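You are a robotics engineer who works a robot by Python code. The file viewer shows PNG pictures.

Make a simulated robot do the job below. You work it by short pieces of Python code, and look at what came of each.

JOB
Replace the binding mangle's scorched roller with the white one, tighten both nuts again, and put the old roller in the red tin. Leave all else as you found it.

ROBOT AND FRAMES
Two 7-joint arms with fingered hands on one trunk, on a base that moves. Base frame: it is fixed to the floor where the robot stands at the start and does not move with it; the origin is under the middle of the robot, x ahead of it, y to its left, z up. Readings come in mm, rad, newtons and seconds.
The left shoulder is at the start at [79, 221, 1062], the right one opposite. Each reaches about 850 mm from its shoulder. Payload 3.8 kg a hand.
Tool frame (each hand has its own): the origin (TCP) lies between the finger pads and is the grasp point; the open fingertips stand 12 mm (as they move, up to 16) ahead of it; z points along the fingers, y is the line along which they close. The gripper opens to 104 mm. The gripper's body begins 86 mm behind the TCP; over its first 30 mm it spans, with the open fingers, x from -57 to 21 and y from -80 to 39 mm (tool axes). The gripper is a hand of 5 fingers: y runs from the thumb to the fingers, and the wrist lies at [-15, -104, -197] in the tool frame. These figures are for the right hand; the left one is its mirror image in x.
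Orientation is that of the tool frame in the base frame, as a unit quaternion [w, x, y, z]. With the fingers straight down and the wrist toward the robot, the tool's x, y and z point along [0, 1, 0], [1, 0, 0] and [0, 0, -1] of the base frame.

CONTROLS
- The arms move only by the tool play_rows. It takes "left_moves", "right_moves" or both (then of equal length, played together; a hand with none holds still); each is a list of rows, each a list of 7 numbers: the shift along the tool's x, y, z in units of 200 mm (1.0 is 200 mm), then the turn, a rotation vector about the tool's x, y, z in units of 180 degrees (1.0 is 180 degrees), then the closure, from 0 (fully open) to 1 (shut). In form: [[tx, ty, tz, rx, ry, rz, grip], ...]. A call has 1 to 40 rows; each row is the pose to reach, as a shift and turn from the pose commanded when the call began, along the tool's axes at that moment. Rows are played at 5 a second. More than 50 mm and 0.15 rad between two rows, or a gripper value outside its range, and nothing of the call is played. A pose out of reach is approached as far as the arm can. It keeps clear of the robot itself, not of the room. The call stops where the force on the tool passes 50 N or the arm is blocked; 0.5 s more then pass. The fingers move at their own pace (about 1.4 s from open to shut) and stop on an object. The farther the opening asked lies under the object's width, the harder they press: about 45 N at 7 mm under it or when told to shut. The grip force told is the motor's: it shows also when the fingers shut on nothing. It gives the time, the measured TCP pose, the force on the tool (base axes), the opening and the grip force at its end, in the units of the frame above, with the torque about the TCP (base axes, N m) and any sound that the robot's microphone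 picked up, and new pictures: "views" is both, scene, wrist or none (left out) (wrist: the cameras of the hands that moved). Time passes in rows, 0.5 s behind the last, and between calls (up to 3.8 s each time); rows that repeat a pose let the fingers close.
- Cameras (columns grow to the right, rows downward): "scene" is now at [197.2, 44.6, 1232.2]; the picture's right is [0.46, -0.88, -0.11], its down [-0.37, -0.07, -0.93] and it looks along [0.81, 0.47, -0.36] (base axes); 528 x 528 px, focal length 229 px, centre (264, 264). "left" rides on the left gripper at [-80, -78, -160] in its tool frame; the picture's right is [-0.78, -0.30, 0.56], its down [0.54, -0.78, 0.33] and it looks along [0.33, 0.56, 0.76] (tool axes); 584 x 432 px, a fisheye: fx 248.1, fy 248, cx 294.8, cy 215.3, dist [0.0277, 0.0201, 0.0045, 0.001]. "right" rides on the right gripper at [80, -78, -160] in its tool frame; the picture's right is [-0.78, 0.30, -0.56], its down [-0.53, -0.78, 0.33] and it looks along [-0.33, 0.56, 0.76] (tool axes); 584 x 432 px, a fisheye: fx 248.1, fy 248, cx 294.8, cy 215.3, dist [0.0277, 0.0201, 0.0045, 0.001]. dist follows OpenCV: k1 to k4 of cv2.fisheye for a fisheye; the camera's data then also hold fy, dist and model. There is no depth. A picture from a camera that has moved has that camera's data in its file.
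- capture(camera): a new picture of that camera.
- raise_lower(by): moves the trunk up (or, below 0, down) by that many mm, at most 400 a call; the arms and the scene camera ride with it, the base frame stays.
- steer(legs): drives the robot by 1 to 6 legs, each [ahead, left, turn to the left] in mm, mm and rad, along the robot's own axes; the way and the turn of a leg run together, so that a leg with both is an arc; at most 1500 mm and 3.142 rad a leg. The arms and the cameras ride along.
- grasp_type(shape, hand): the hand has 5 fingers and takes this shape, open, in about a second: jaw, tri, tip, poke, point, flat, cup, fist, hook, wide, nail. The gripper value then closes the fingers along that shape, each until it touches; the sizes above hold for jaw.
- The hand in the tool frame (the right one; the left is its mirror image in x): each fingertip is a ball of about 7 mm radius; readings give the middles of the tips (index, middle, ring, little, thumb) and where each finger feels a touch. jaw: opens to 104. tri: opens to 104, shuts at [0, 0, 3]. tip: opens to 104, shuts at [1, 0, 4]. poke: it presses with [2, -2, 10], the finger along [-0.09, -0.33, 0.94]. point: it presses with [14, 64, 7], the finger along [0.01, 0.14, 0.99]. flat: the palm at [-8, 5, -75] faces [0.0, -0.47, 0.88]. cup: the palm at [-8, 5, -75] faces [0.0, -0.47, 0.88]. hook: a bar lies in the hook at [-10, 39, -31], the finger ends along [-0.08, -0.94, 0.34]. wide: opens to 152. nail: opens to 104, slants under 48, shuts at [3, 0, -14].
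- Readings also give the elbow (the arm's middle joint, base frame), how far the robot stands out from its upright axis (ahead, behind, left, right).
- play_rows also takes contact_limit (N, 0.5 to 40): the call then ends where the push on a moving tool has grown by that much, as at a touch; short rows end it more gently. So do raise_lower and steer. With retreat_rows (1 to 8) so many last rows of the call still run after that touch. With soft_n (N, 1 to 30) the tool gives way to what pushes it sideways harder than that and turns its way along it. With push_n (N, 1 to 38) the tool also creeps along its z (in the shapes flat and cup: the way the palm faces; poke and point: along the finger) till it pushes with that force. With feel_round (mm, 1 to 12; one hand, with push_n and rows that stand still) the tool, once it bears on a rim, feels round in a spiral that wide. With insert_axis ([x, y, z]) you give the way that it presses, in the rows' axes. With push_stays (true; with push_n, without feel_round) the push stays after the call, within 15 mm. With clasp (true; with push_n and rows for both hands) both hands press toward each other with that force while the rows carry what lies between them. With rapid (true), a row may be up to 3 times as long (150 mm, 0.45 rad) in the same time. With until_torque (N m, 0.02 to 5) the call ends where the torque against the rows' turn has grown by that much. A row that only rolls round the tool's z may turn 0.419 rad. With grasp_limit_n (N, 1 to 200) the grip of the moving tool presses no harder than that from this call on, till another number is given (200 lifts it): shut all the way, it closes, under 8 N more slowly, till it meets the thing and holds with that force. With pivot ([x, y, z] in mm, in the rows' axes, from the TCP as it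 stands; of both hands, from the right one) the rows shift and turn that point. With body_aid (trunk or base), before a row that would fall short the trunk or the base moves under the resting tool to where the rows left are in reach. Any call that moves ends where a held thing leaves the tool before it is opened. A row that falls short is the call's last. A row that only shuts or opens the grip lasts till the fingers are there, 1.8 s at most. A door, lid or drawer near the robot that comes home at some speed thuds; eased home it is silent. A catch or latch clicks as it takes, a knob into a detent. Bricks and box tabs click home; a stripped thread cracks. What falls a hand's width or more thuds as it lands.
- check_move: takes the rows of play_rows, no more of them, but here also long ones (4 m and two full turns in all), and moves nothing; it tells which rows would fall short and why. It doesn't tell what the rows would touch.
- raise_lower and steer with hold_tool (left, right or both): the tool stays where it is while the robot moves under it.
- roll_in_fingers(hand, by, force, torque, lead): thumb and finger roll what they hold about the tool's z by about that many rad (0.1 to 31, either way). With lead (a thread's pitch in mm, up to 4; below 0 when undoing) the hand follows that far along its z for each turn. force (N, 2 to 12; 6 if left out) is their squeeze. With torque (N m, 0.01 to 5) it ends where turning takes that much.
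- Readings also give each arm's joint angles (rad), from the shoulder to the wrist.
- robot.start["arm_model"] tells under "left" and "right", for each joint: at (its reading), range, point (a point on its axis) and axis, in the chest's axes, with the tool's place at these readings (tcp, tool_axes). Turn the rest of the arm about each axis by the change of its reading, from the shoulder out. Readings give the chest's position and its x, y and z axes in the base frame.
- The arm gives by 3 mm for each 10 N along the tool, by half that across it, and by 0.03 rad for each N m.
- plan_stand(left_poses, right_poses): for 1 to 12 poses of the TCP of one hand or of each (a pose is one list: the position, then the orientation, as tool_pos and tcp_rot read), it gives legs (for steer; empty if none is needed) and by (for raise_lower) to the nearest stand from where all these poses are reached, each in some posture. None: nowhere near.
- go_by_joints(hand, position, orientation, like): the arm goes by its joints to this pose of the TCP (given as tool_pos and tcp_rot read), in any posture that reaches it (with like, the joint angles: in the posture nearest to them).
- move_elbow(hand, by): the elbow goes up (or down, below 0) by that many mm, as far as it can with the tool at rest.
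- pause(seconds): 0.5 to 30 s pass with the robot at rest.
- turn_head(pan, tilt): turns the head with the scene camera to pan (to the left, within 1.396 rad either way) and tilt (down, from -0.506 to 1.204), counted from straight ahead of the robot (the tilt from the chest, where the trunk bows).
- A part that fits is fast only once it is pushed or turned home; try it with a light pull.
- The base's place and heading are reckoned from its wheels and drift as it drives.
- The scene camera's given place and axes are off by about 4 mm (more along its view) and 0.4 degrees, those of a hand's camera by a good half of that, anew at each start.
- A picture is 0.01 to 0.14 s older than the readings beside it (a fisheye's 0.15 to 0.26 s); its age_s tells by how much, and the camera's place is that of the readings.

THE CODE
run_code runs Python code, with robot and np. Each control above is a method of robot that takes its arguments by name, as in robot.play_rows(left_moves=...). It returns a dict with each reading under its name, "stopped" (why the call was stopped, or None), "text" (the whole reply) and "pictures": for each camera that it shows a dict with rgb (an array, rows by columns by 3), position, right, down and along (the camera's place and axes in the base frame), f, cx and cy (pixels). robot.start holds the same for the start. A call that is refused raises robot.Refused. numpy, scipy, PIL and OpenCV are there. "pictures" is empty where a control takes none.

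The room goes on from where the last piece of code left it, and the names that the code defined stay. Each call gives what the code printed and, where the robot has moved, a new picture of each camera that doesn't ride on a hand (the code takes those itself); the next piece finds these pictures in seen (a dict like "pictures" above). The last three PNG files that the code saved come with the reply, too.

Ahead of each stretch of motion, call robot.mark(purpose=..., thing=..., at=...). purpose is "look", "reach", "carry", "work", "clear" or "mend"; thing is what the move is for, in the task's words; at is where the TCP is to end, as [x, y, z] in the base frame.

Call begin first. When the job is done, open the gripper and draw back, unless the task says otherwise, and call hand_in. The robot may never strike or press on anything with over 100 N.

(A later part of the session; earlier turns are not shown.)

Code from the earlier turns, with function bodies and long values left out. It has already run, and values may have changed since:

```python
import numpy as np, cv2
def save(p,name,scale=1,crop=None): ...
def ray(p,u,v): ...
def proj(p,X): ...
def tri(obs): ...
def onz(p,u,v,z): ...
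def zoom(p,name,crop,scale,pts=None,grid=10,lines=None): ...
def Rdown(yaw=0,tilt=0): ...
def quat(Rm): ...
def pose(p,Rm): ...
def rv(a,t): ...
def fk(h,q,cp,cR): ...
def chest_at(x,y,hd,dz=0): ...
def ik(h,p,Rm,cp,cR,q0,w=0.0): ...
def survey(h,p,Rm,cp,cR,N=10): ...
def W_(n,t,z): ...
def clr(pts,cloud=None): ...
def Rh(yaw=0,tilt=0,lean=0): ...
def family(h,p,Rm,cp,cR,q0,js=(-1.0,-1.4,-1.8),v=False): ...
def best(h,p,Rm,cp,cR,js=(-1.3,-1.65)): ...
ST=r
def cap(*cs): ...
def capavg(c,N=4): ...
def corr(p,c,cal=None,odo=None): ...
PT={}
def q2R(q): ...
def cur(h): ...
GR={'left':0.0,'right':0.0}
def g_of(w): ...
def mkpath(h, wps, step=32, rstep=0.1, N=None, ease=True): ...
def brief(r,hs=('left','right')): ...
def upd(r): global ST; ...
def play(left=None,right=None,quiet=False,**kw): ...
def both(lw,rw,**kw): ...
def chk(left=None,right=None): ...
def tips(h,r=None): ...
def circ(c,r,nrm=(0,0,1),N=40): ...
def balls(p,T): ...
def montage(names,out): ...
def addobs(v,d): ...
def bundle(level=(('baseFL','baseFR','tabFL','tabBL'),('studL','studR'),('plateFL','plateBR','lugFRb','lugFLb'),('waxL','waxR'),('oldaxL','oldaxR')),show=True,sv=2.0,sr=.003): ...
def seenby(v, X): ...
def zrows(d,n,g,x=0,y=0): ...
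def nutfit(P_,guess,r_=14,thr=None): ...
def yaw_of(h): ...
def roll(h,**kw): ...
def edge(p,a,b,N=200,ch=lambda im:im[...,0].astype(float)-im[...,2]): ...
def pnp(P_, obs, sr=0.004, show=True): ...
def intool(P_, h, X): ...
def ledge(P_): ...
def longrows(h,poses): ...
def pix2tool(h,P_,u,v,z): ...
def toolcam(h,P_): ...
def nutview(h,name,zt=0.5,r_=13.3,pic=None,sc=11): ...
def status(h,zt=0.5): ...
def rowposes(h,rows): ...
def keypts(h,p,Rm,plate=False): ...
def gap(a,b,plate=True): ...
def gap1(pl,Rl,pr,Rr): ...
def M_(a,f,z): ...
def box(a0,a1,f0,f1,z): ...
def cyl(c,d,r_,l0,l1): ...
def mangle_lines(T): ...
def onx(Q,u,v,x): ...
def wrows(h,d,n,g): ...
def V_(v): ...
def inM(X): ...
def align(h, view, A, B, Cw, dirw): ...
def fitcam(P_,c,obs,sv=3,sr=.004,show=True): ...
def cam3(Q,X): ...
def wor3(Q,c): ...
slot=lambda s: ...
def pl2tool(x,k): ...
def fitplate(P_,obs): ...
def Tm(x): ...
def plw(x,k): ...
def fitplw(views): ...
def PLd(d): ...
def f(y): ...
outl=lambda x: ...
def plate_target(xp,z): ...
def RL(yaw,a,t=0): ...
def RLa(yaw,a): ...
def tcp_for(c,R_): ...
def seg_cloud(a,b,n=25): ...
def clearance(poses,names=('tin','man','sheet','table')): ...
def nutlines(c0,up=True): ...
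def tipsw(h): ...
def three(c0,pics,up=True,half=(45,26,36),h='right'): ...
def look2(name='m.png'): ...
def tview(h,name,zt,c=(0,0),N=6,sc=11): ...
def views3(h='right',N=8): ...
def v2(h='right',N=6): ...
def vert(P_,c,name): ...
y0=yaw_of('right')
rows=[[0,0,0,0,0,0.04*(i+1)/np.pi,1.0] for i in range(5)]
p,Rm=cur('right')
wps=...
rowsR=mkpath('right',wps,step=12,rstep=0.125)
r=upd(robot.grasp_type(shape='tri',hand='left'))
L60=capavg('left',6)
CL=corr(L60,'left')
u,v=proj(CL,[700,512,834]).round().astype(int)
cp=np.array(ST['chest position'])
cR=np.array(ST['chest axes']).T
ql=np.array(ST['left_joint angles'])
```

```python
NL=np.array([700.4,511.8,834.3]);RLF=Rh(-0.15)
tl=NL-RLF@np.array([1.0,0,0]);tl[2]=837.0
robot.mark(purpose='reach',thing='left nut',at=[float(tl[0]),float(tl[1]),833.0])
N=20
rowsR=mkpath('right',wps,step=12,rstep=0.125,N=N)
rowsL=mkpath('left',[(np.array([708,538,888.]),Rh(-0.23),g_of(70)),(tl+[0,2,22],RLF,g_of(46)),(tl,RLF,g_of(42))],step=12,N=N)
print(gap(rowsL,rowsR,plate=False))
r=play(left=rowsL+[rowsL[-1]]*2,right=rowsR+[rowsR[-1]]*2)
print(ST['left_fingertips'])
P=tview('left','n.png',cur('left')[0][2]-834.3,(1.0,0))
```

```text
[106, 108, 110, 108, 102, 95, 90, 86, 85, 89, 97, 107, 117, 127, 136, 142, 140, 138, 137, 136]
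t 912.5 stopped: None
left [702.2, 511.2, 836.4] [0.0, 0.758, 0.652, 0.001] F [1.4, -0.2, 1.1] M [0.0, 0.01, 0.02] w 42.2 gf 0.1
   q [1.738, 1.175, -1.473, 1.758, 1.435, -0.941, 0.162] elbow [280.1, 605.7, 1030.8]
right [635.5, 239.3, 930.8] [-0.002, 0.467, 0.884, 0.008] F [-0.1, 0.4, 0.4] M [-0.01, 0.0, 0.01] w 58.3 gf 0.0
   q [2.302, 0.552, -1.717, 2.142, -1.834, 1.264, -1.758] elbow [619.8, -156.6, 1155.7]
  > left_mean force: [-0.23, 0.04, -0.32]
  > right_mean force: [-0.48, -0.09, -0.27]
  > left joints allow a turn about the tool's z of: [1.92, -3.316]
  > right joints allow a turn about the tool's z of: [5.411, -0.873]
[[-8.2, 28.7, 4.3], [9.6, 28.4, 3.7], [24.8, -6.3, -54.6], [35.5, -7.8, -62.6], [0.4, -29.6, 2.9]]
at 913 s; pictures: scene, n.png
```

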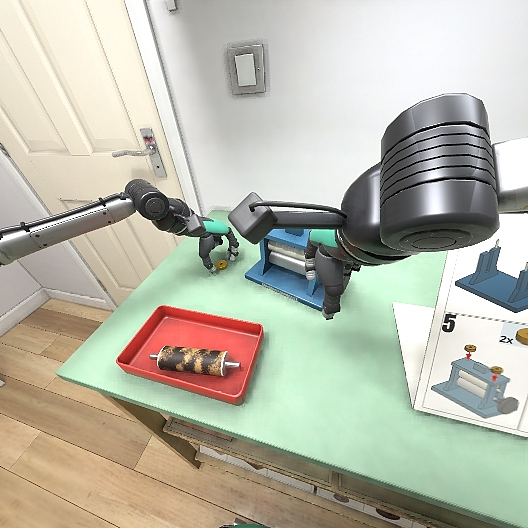

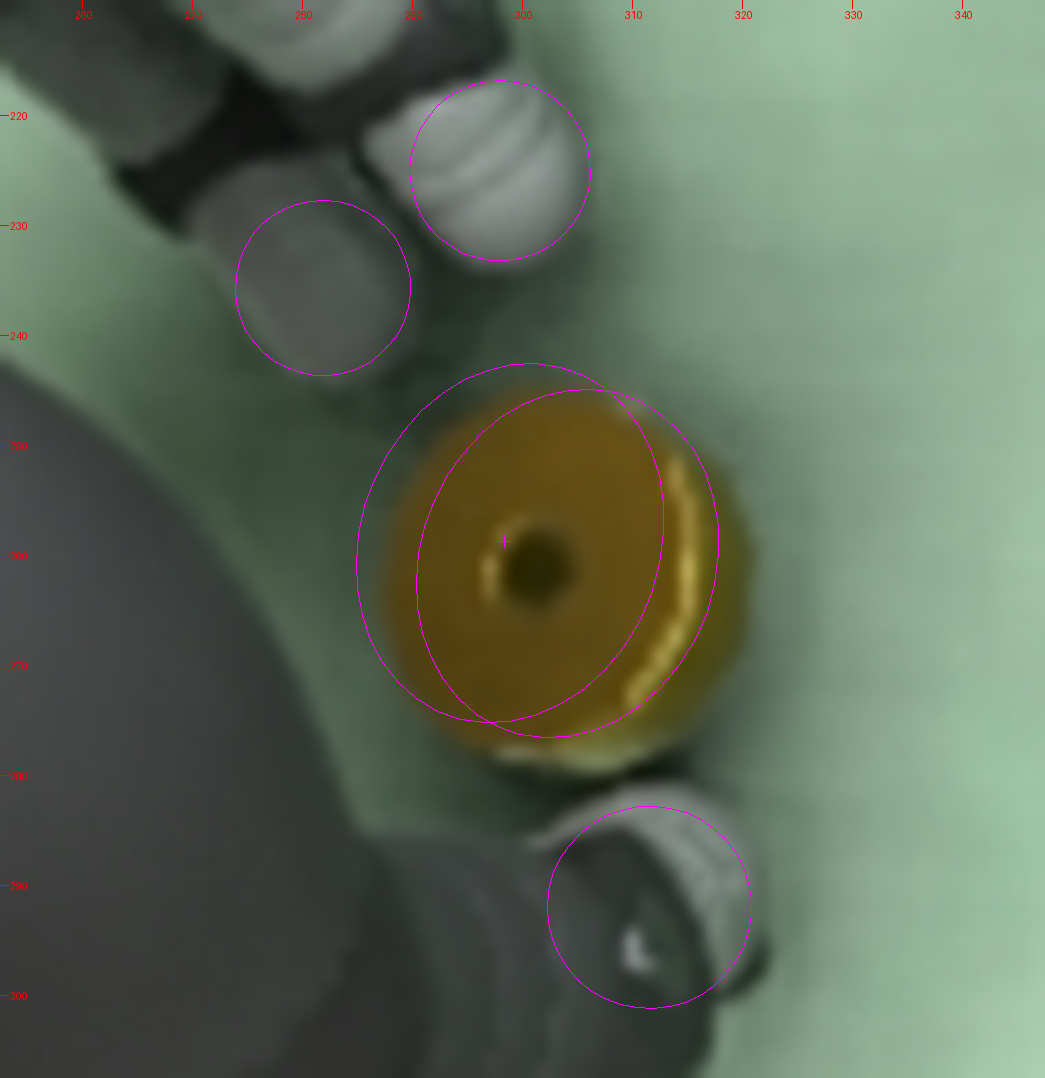

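```python
t=pix2tool('left',P,301.3,261.3,2.6);print(t)
dx,dy=t[0]-0.9,t[1]+0.3
g=g_of(42)
rows=[[dx*a/200,dy*a/200,z/200,0,0,0,g] for a,z in ((0.5,0.6),(1,1.4),(1,2.2),(1,3.0),(1,3.7),(1,4.4),(1,5.1),(1,5.8))]
r=play(left=rows,contact_limit=2.5)
print(ST['left_fingertips'],r.get('left_touch'))
P=tview('left','n.png',-0.8,(0.9,0))
```

```text
[-0.4 -3.1  2.6]
t 914.5 stopped: None
left [698.5, 512.0, 833.4] [0.0, 0.758, 0.652, 0.001] F [-0.2, 0.7, 1.2] M [-0.01, -0.02, 0.01] w 42.2 gf 0.1
   q [1.73, 1.187, -1.475, 1.77, 1.428, -0.93, 0.166] elbow [275.8, 605.6, 1032.7]
  > left joints allow a turn about the tool's z of: [2.094, -3.142]
[[-8.2, 28.7, 4.3], [9.6, 28.4, 3.7], [24.8, -6.3, -54.6], [35.5, -7.8, -62.6], [0.4, -29.6, 2.9]] None
at 915 s; pictures: scene, n.png
```

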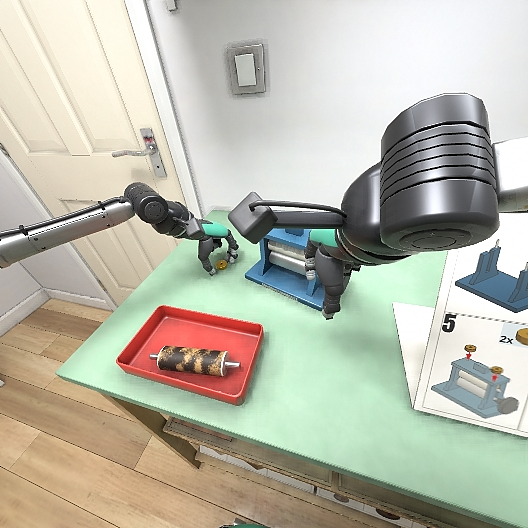

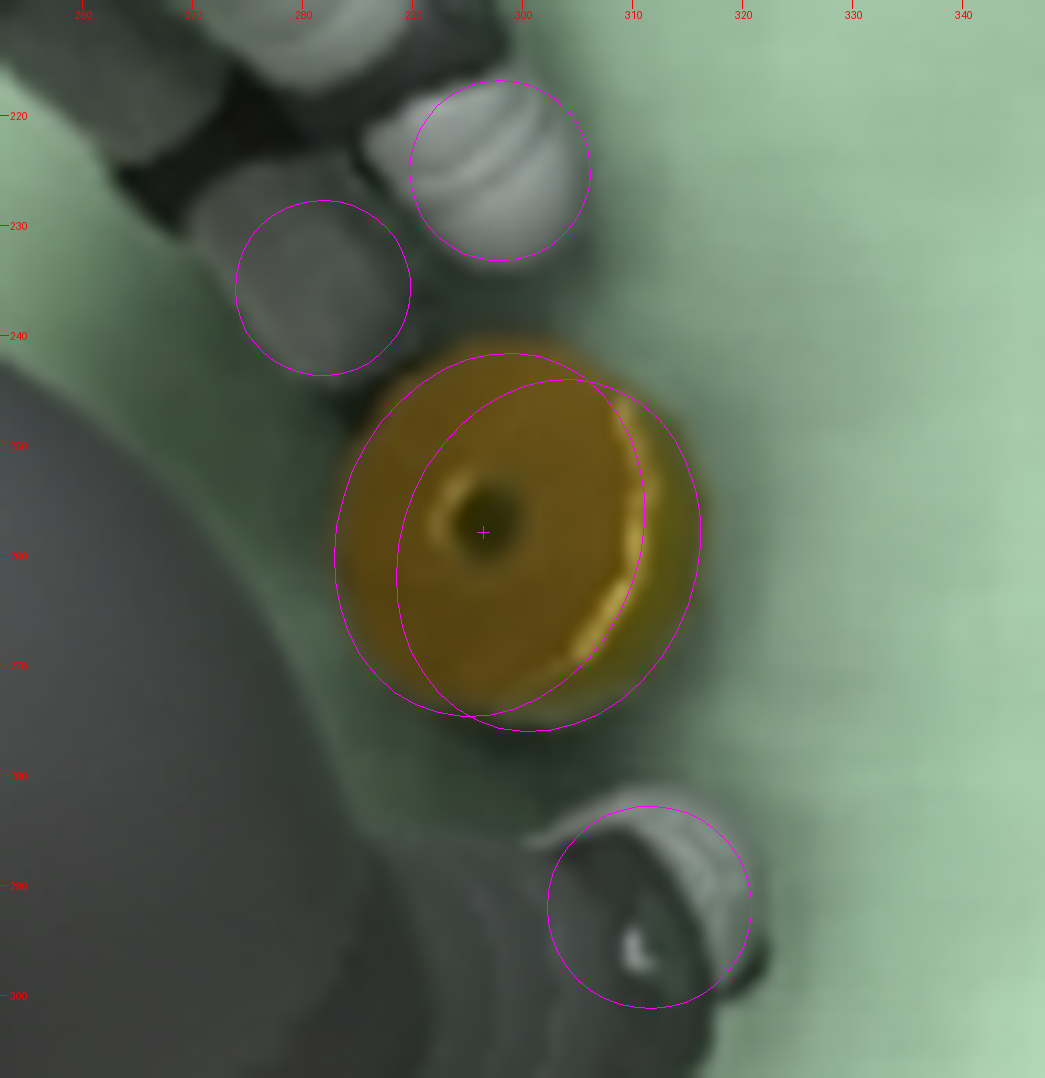

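```python
rows=[[0,0.2/200,0.5/200,0,0,0,g_of(37)]]+[[0,0.2/200,0.5/200,0,0,0,1.0]]*4
r=play(left=rows,grasp_limit_n=12)
print(ST['left_fingertips'])
PL0=tview('left','n.png',-1.0,(0.9,0))
```

```text
t 916.4 stopped: None
left [699.9, 511.3, 832.3] [0.0, 0.758, 0.652, 0.001] F [0.8, 0.2, 1.8] M [-0.01, 0.0, 0.02] w 25.0 gf 11.6
   q [1.726, 1.185, -1.475, 1.77, 1.428, -0.929, 0.166] elbow [275.8, 605.6, 1032.7]
  > left_mean force: [0.51, -0.02, 1.13]
  > left_touch: [[-5.7, 14.5, 3.4], [7.4, 14.2, 3.4], -, -, [0.6, -10.7, 2.0]]
  > right_mean force: [-0.12, 0.0, 0.03]
  > left joints allow a turn about the tool's z of: [2.094, -3.142]
[[-9.1, 17.6, 3.0], [9.1, 18.9, 3.4], [24.5, -4.9, -65.1], [36.7, -5.8, -69.3], [-0.7, -16.5, 1.8]]
at 916 s; pictures: scene, n.png
```

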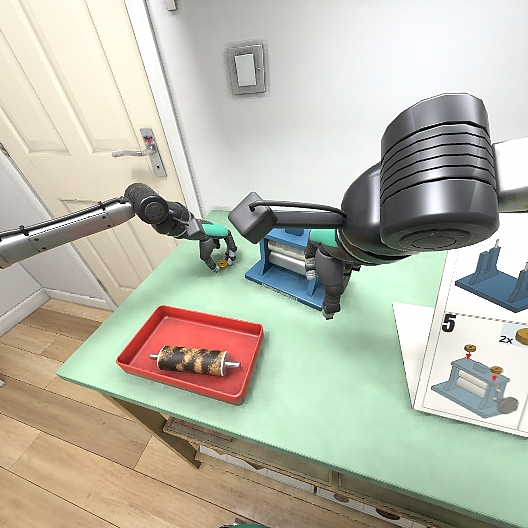

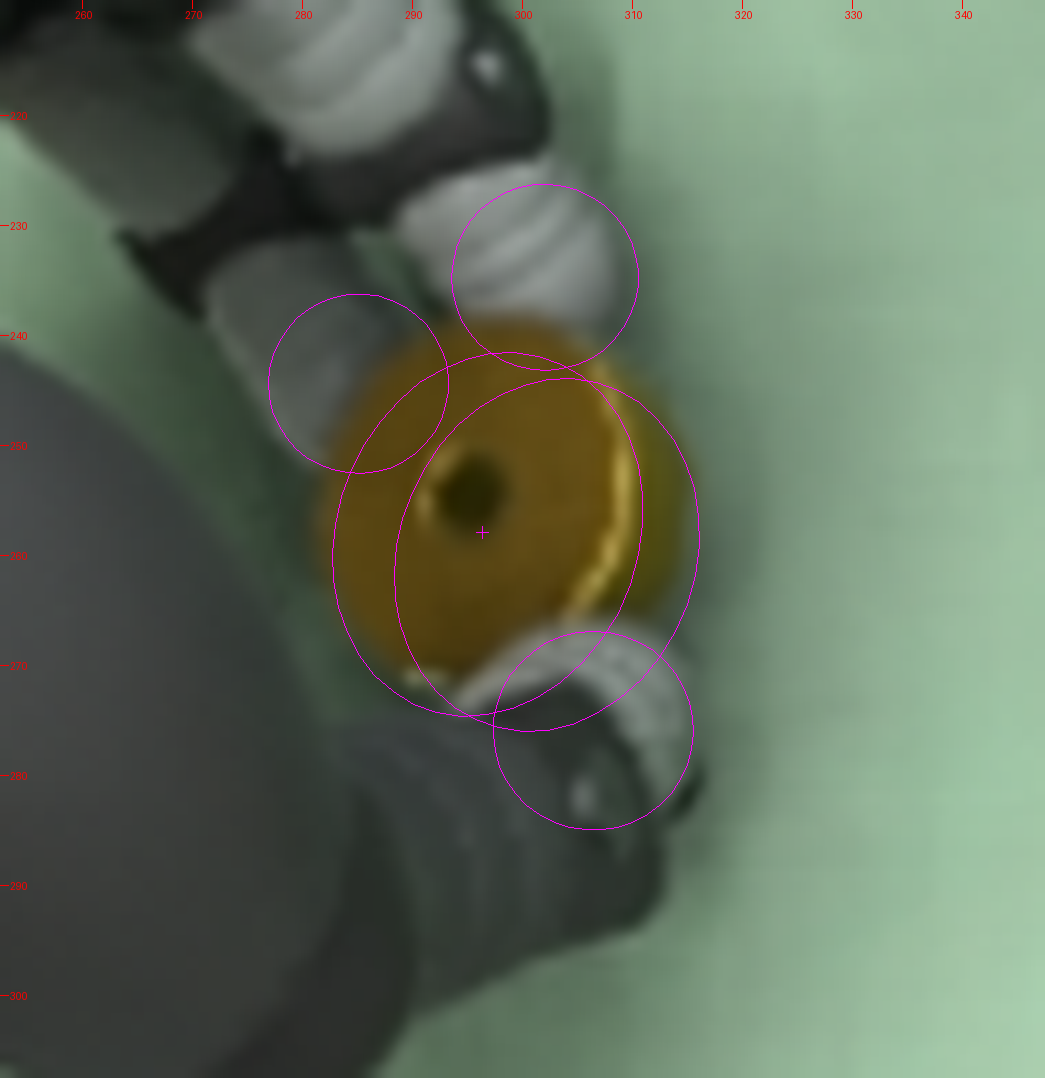

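```python
for z in (-0.5,-1.5,-2.5): print(pix2tool('left',PL0,295.0,254.3,z))
ntl=np.array([0.6,2.4,0]);STL=np.array([774.0,400.3,954.0])
HL=STL-RLF@ntl;HL[2]=971.0
p,Rm=cur('left')
robot.mark(purpose='carry',thing='left nut',at=[float(HL[0]),float(HL[1]),954.0])
N=16
rowsL=mkpath('left',[(p+[0,0,25],RLF,1.0),([712,496,935],RLF,1.0),([742,455,982],RLF,1.0),(HL+[-3,6,8],RLF,1.0),(HL,RLF,1.0)],N=N)
rowsR=mkpath('right',[(np.array([612,225,880.]),Rh(0.6),None)],N=N)
print(gap(rowsL,rowsR,plate=False));clearance(rowposes('right',rowsR)[::3])
r=play(left=rowsL+[rowsL[-1]]*3,right=rowsR+[rowsR[-1]]*3)
print(ST['left_fingertips'])
L61,S61=v2('left',8)
```

```text
[ 1.2  3.6 -0.5]
[ 0.7  3.1 -1.5]
[ 0.2  2.6 -2.5]
[136, 137, 139, 142, 146, 146, 146, 148, 152, 155, 157, 151, 143, 137, 134, 131]
tin [106, 100, 93, 86, 82, 81]
man [39, 40, 43, 50, 53, 56]
sheet [79, 78, 76, 75, 74, 73]
table [124, 116, 104, 92, 82, 75]
t 920.5 stopped: None
left [771.2, 398.8, 968.7] [0.0, 0.758, 0.652, 0.001] F [-0.2, 0.7, -0.5] M [0.02, -0.01, 0.03] w 22.1 gf 12.5
   q [1.976, 0.784, -1.4, 1.581, 1.438, -1.23, 0.379] elbow [382.1, 559.2, 1076.5]
right [614.2, 223.3, 880.6] [-0.002, 0.466, 0.885, 0.002] F [0.3, 0.0, -0.4] M [-0.04, -0.01, 0.0] w 58.3 gf 0.1
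   q [2.26, 0.557, -1.808, 2.262, -1.965, 1.244, -1.618] elbow [621.3, -156.2, 1143.6]
  > left_mean force: [-0.03, 0.24, -0.33]
  > left_touch: [[-5.9, 14.2, 4.1], [7.7, 14.4, 2.7], -, -, [0.1, -11.2, 1.4]]
  > right_mean force: [0.23, 0.08, -0.07]
  > left joints allow a turn about the tool's z of: [1.571, -2.269]
  > right joints allow a turn about the tool's z of: [5.585, -0.873]
[[-9.2, 18.0, 3.6], [8.7, 19.1, 3.8], [24.6, -5.7, -66.9], [36.6, -6.4, -70.4], [-0.7, -16.5, 1.8]]
at 920 s; pictures: scene, m.png
```

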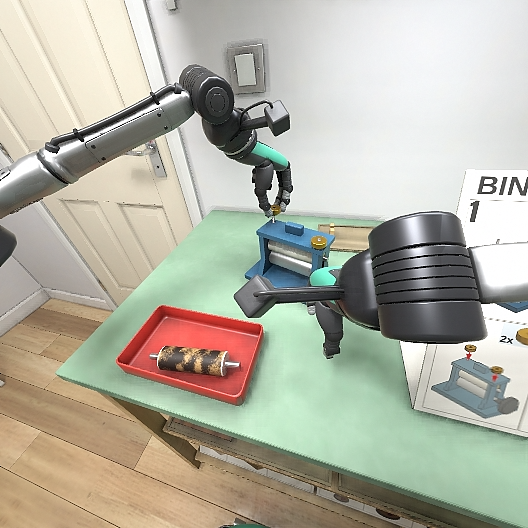

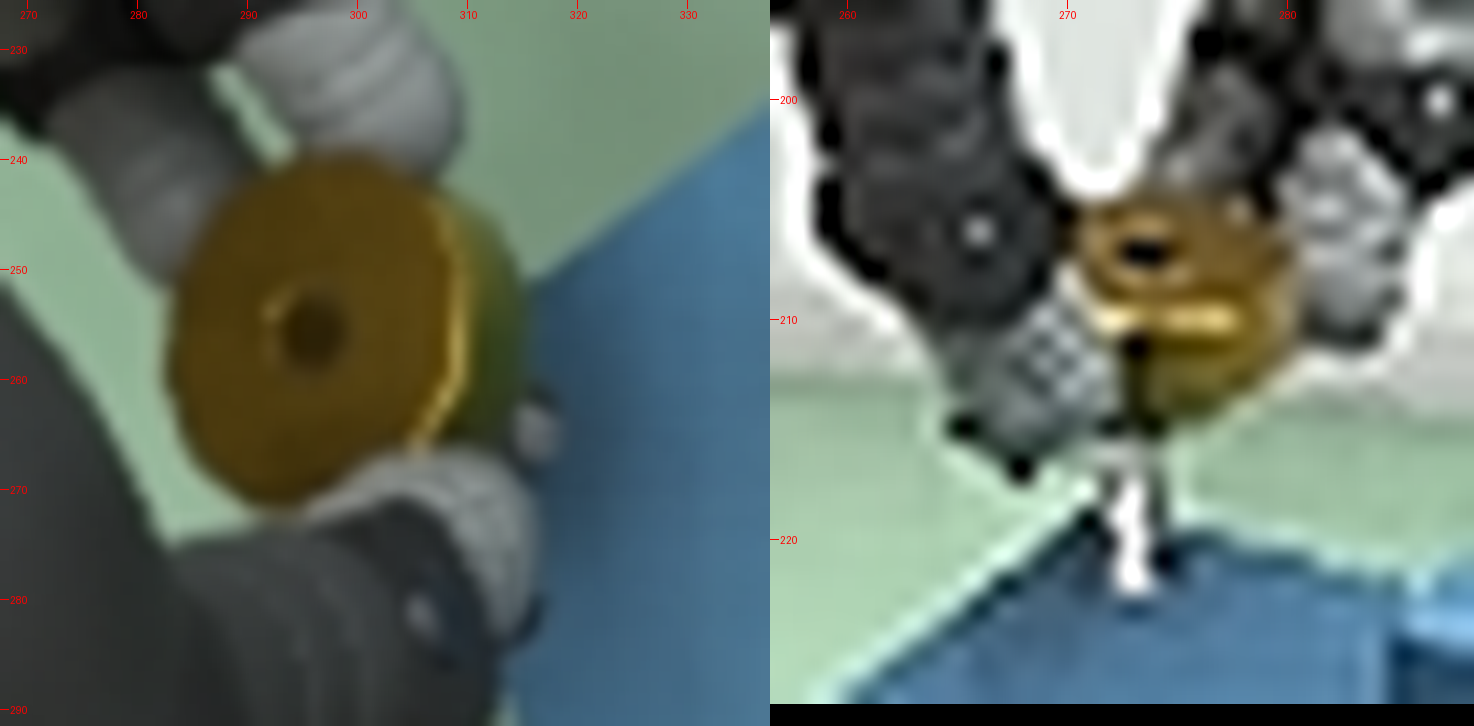

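```python
R61=capavg('right',10);CR=corr(R61,'right');p,Rm=cur('left');Q=toolcam('left',L61)
u,v=proj(CR,p-[0,0,14]).round().astype(int)
zoom(CR,'r.png',(u-22,v-22,u+22,v+22),23,lines=[[PT['studLb'],PT['studL']+[0,0,25]]])
nt=pix2tool('left',L61,295.6,255.7,-2.0);print(nt,intool(corr(L61,'left'),'left',p).round(1))
zoom(Q,'a.png',(275,232,330,280),19,lines=[circ(nt,13.4),circ(nt+[0,0,8],13.4),circ(nt,3.2),circ(nt+[0,0,34],3.6)],pts=[nt])
zoom(corr(L61,'left'),'w.png',(270,200,430,380),6)
```

```text
[ 0.4  1.5 -2. ] [ 0.2 -1.4  0.6]
at 920 s; pictures: r.png, a.png, w.png
```

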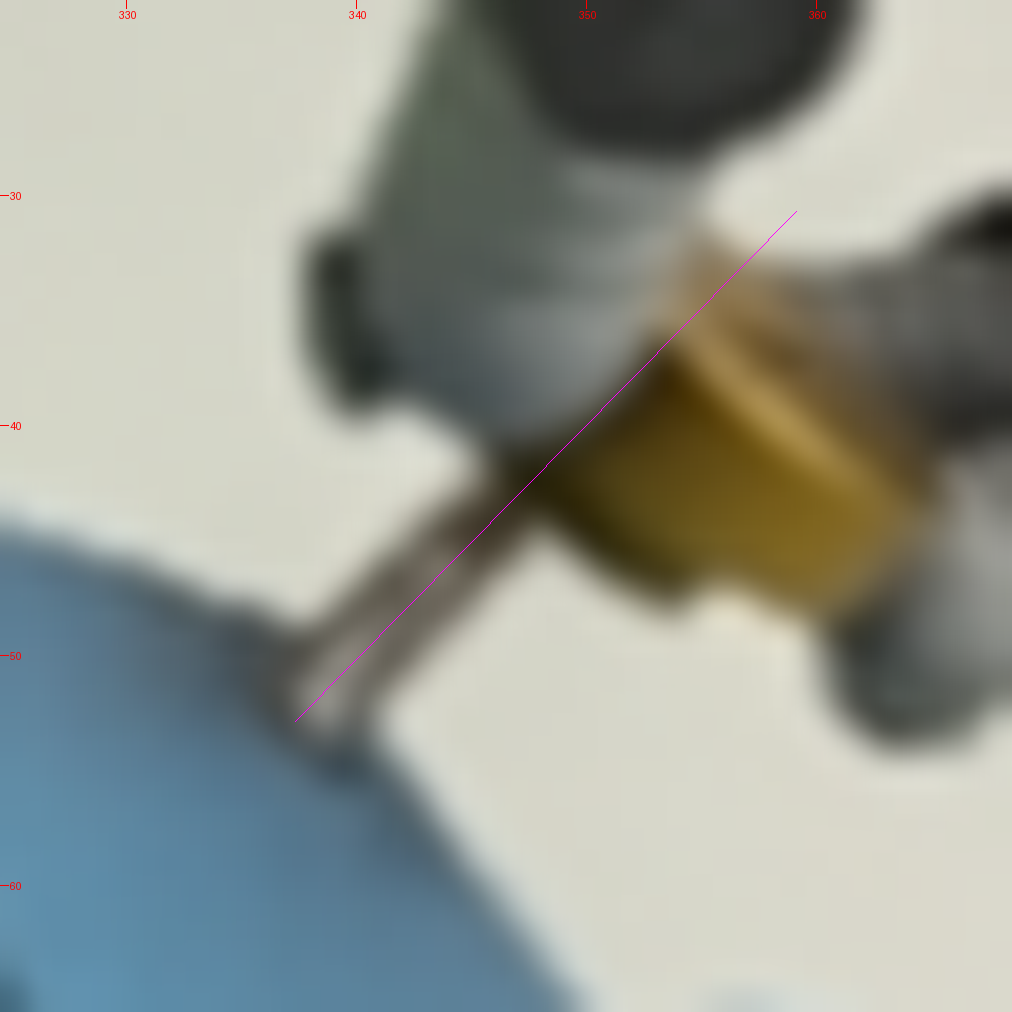

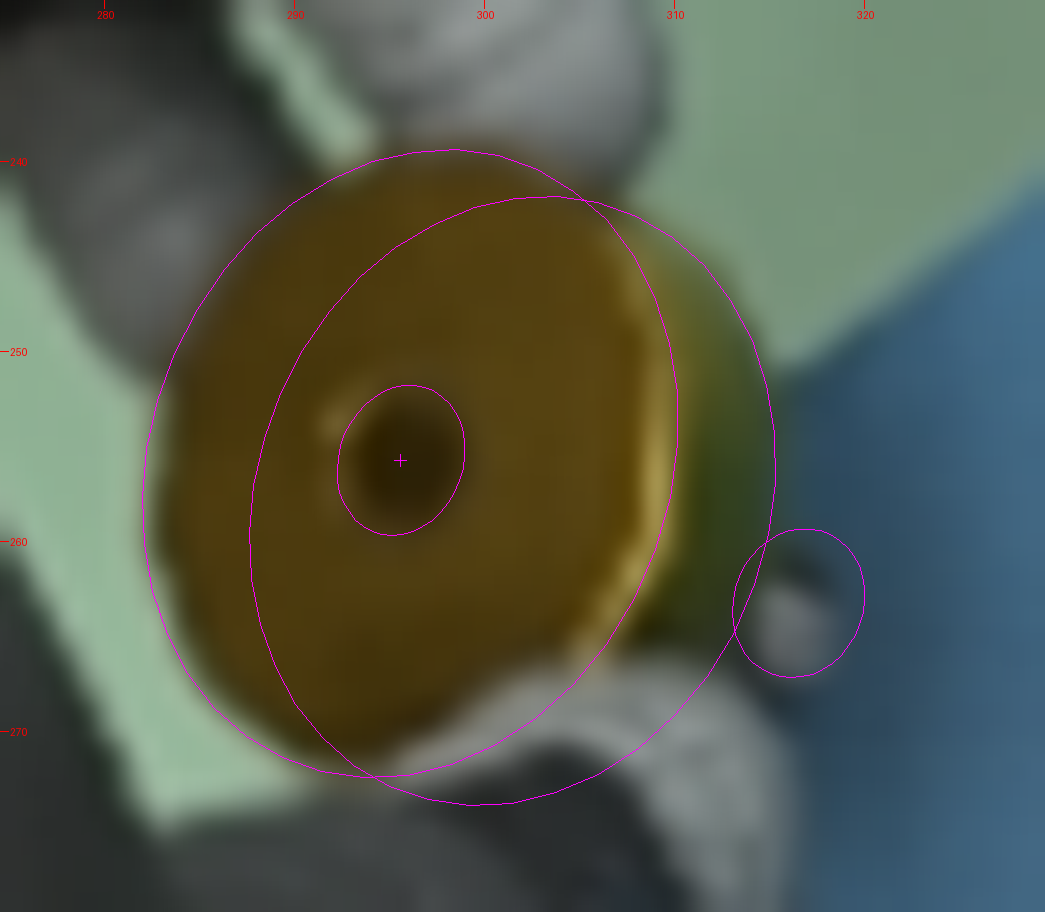

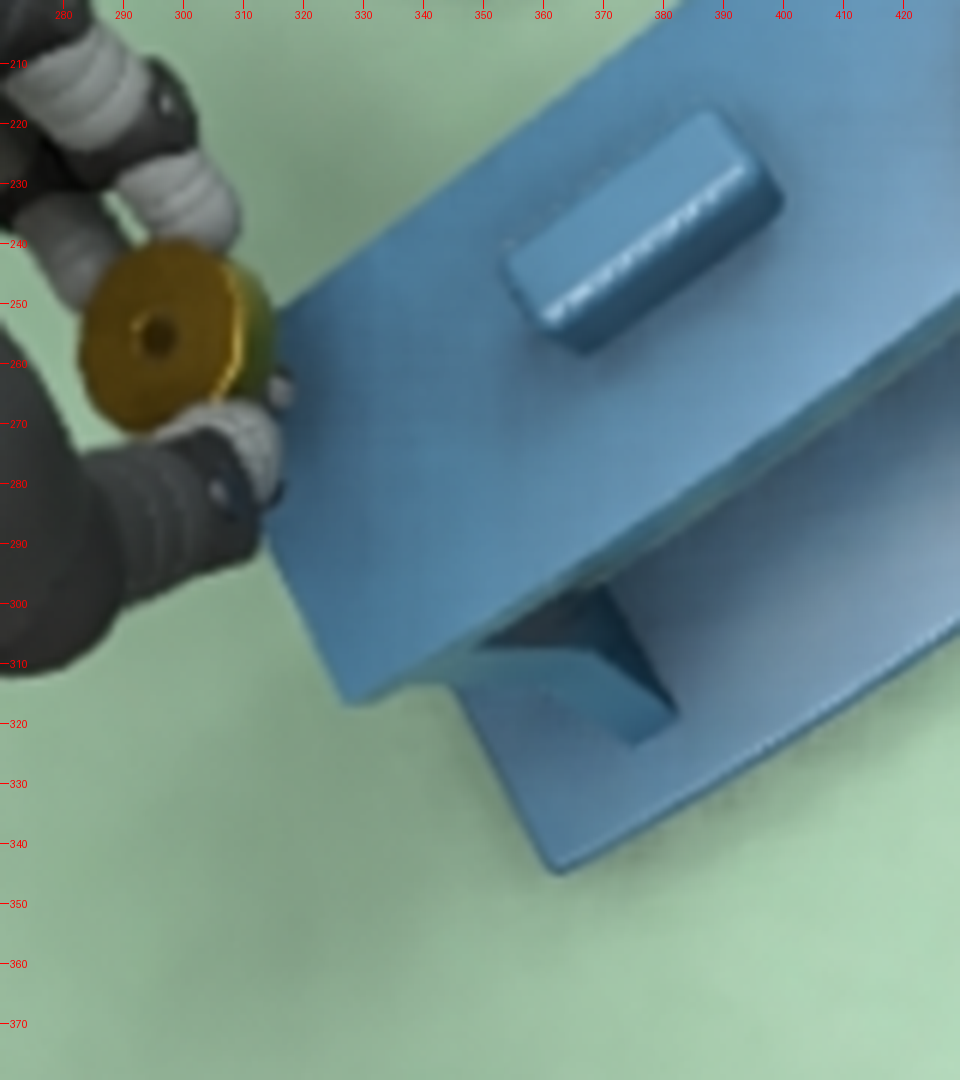

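```python
o,dv=ray(CR,338.3,52.3);rng=np.linalg.norm((PT['studLb']-o)[:2]);sb=o+dv*rng/np.linalg.norm(dv[:2]);print(sb)
dd=dv.copy();dd[2]=0;dd/=np.linalg.norm(dd);lt=np.array([dd[1],-dd[0],0])
def nutmodel(b): return [circ(b,7.8),circ(b+[0,0,5],7.8),circ(b+[0,0,5],13.4),circ(b+[0,0,13],13.4)]
b=sb+lt*2.0+[0,0,18.3]
zoom(CR,'r.png',(u-22,v-22,u+22,v+22),23,lines=nutmodel(b)+[[sb+lt*3,sb+lt*3+[0,0,16]],[sb-lt*3,sb-lt*3+[0,0,16]],circ(sb,3.6)])
for z in (28.5,29.5,30.5,32):
    d=pix2tool('left',L61,314.8,264.0,z)-nt;print(z,d.round(1),'lateral',round((Rm@d)@lt,2),'along',round((Rm@d)@dd,2))
print(Rm.T@lt,Rm.T@dd)
```

```text
[774.41656592 401.72870782 938.30386987]
28.5 [ 0.3 -1.3 30.5] lateral -1.06 along -0.77
29.5 [ 0.7 -0.9 31.5] lateral -1.12 along -0.21
30.5 [ 1.2 -0.5 32.5] lateral -1.26 along 0.42
32 [ 1.8  0.2 34. ] lateral -1.3 along 1.35
[-0.78197242  0.62331292 -0.00037279] [0.62331119 0.78197142 0.00196528]
at 920 s; pictures: r.png
```

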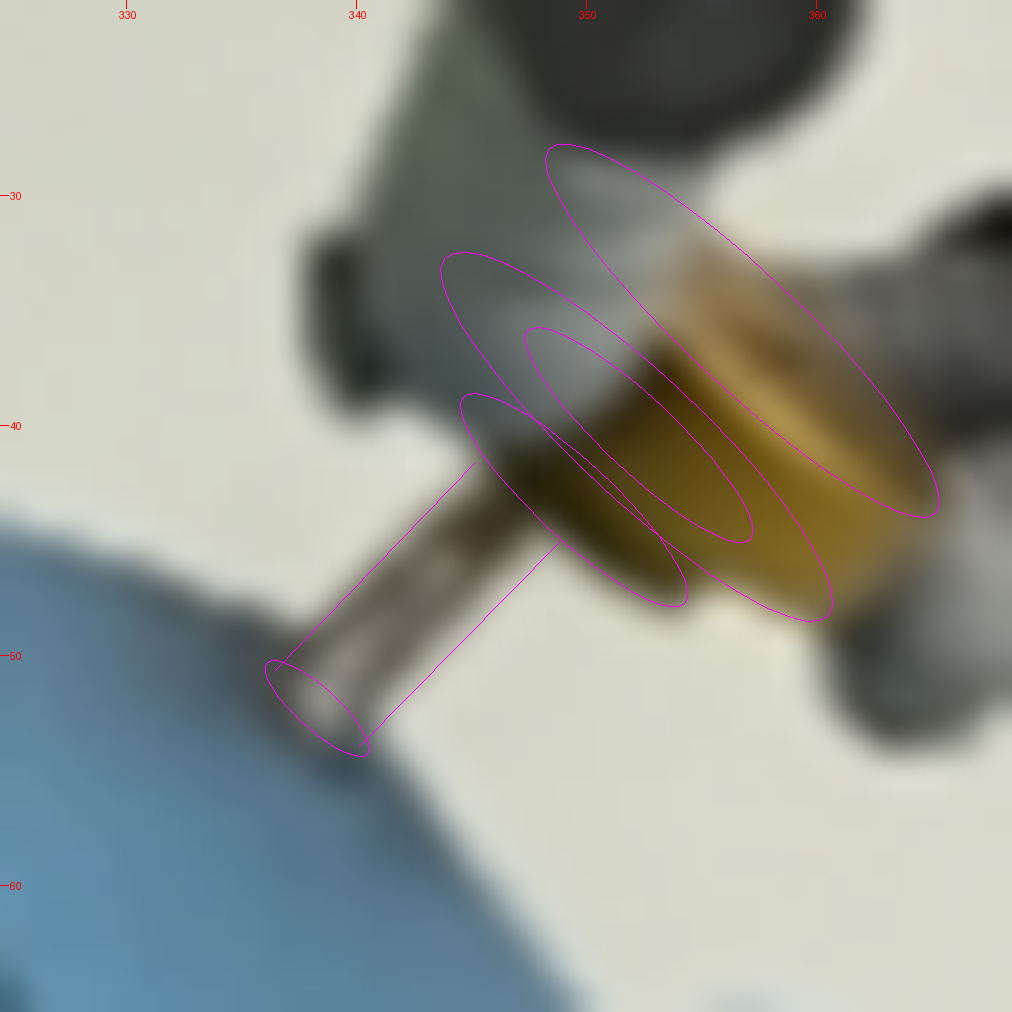

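```python
dx,dy=1.2,-1.6
seq=[(0.6,0.2),(1,0.6),(1,1.2)]+[(1,z) for z in np.arange(2,14.1,1.0)]
rows=[[dx*a/200,dy*a/200,z/200,0,0,0,1.0] for a,z in seq]
r=play(left=rows,contact_limit=3)
print(ST['left_fingertips'])
def side(b=None,name='r.png'):
    R_=capavg('right',10);CR=corr(R_,'right')
    zoom(CR,name,(u-24,v-18,u+20,v+26),23,lines=(nutmodel(b) if b is not None else [])+[[sb+lt*2.7,sb+lt*2.7+[0,0,16]],[sb-lt*2.7,sb-lt*2.7+[0,0,16]]]);return R_
L62,S62=v2('left');R62=side()
```

```text
t 924.2 stopped: None
left [770.1, 399.6, 956.2] [0.0, 0.758, 0.652, 0.001] F [2.4, 0.7, -0.6] M [0.04, -0.03, -0.02] w 22.9 gf 11.7
   q [1.95, 0.801, -1.403, 1.602, 1.421, -1.208, 0.384] elbow [374.9, 566.6, 1073.8]
  > left_touch: [[-6.8, 13.7, 3.7], [8.1, 13.3, 2.8], -, -, [-0.1, -10.9, 2.3]]
  > left joints allow a turn about the tool's z of: [1.571, -2.269]
[[-9.2, 18.0, 3.6], [7.7, 18.8, 3.4], [24.6, -5.7, -66.9], [36.6, -6.4, -70.4], [-0.6, -15.3, 2.5]]
at 924 s; pictures: scene, m.png, r.png
```

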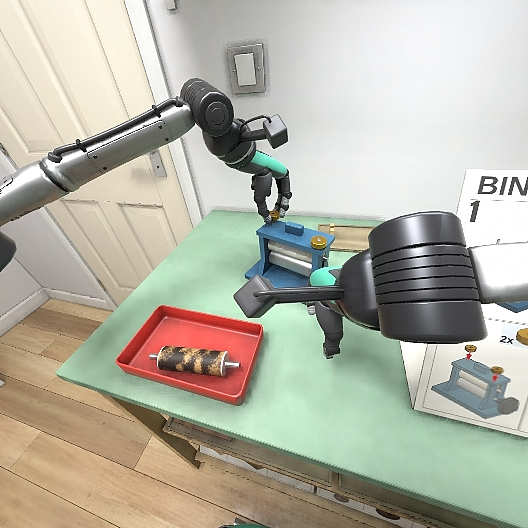

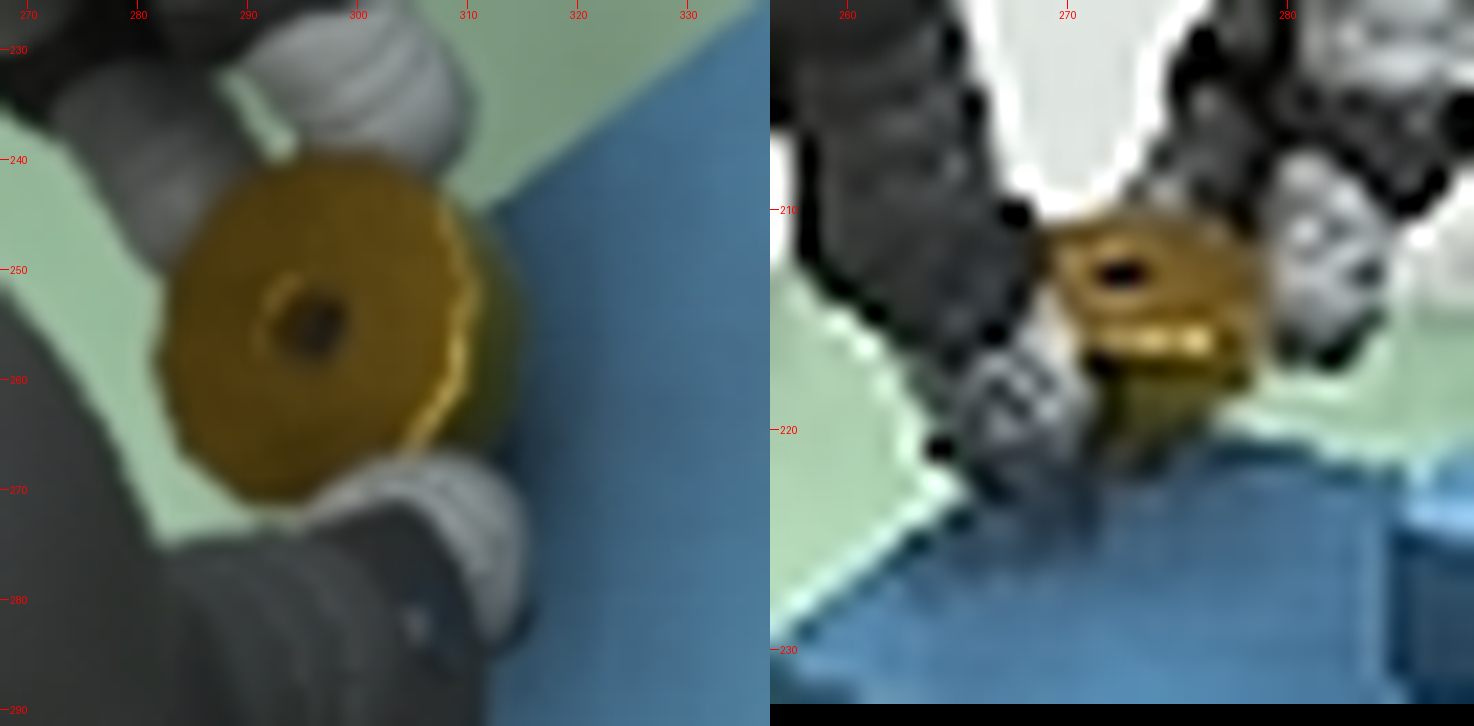

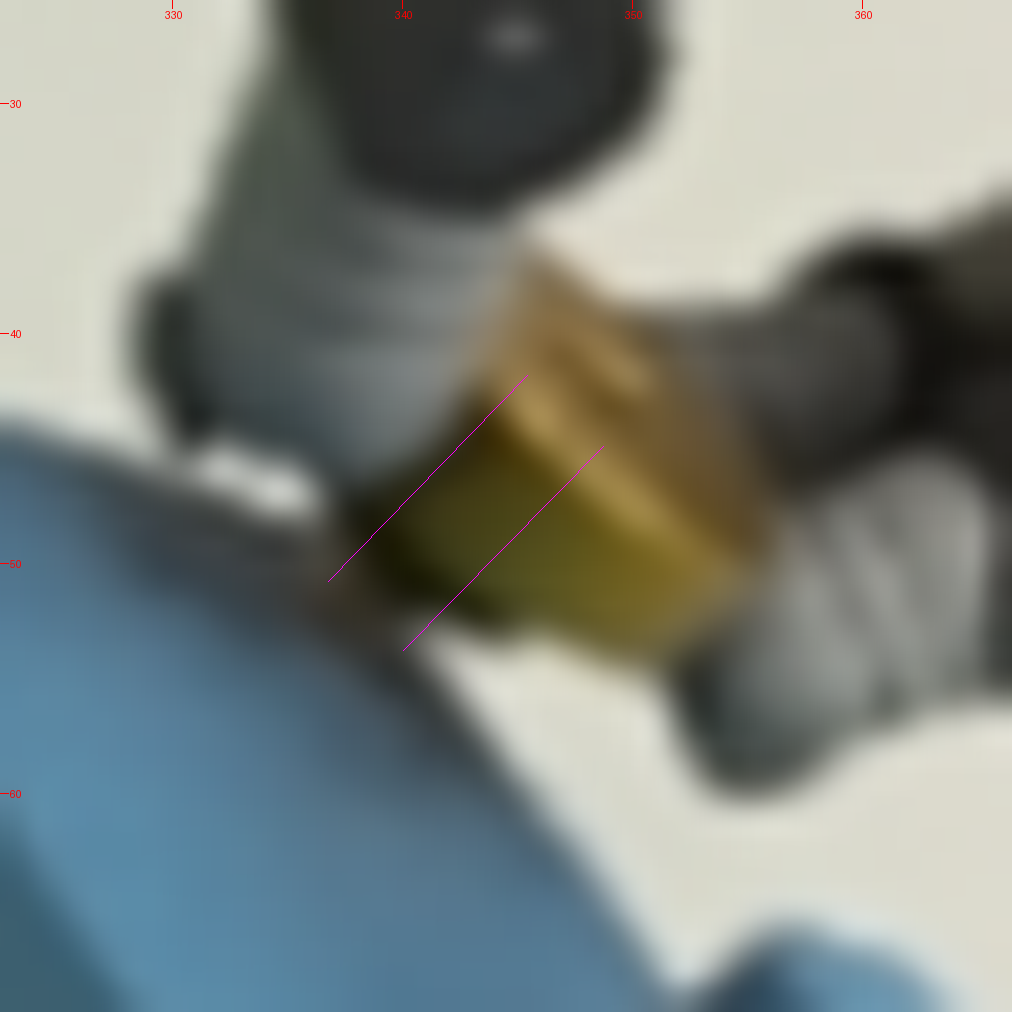

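```python
robot.mark(purpose='work',thing='left nut',at=[771.0,400.0,954.0])
rows=[[0.1/200,0.5/200,z/200,0,0,0,1.0] for z in (0.7,1.4,2.1,2.8,3.5)]
r=play(left=rows,contact_limit=3.5)
L63,S63=v2('left')
rows=[[0,0,0,0,0,0,g_of(36)]]+[[0,0,-z/200,0,0,0,g_of(w)] for z,w in ((3,40),(10,50),(18,62),(23,74),(24,80))]
r=play(left=rows)
r=upd(robot.grasp_type(shape='tip',hand='left'));GR['left']=0.0;brief(r,['left'])
L64=capavg('left',8);p,Rm=cur('left')
Q=toolcam('left',L64);zoom(Q,'a.png',(280,232,345,294),16)
R64=side()
```

```text
t 925.7 stopped: None
left [771.7, 401.5, 952.8] [0.0, 0.758, 0.652, 0.001] F [0.4, 0.2, 2.6] M [-0.01, 0.0, -0.03] w 23.3 gf 11.2
   q [1.944, 0.798, -1.405, 1.597, 1.417, -1.203, 0.38] elbow [378.1, 562.6, 1068.3]
  > left_touch: [[-4.9, 13.7, 4.0], [7.6, 13.9, 3.1], -, -, [0.6, -10.7, 2.3]]
  > left joints allow a turn about the tool's z of: [1.571, -2.269]
t 928.2 stopped: None
left [771.0, 400.4, 974.9] [0.0, 0.758, 0.652, 0.001] F [1.0, -0.1, 0.3] M [-0.02, -0.02, 0.02] w 80.9 gf 0.0
   q [1.988, 0.784, -1.403, 1.569, 1.452, -1.236, 0.368] elbow [382.8, 558.0, 1081.2]
  > left joints allow a turn about the tool's z of: [1.571, -2.269]
t 929.1 stopped: None
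left [771.1, 400.4, 974.8] [0.0, 0.758, 0.652, 0.001] F [-0.1, -0.1, 0.3] M [-0.01, 0.03, 0.03] w 99.5 gf 0.1
   q [1.988, 0.784, -1.403, 1.569, 1.452, -1.236, 0.368] elbow [382.8, 558.0, 1081.2]
at 929 s; pictures: scene, m.png, a.png, r.png
```

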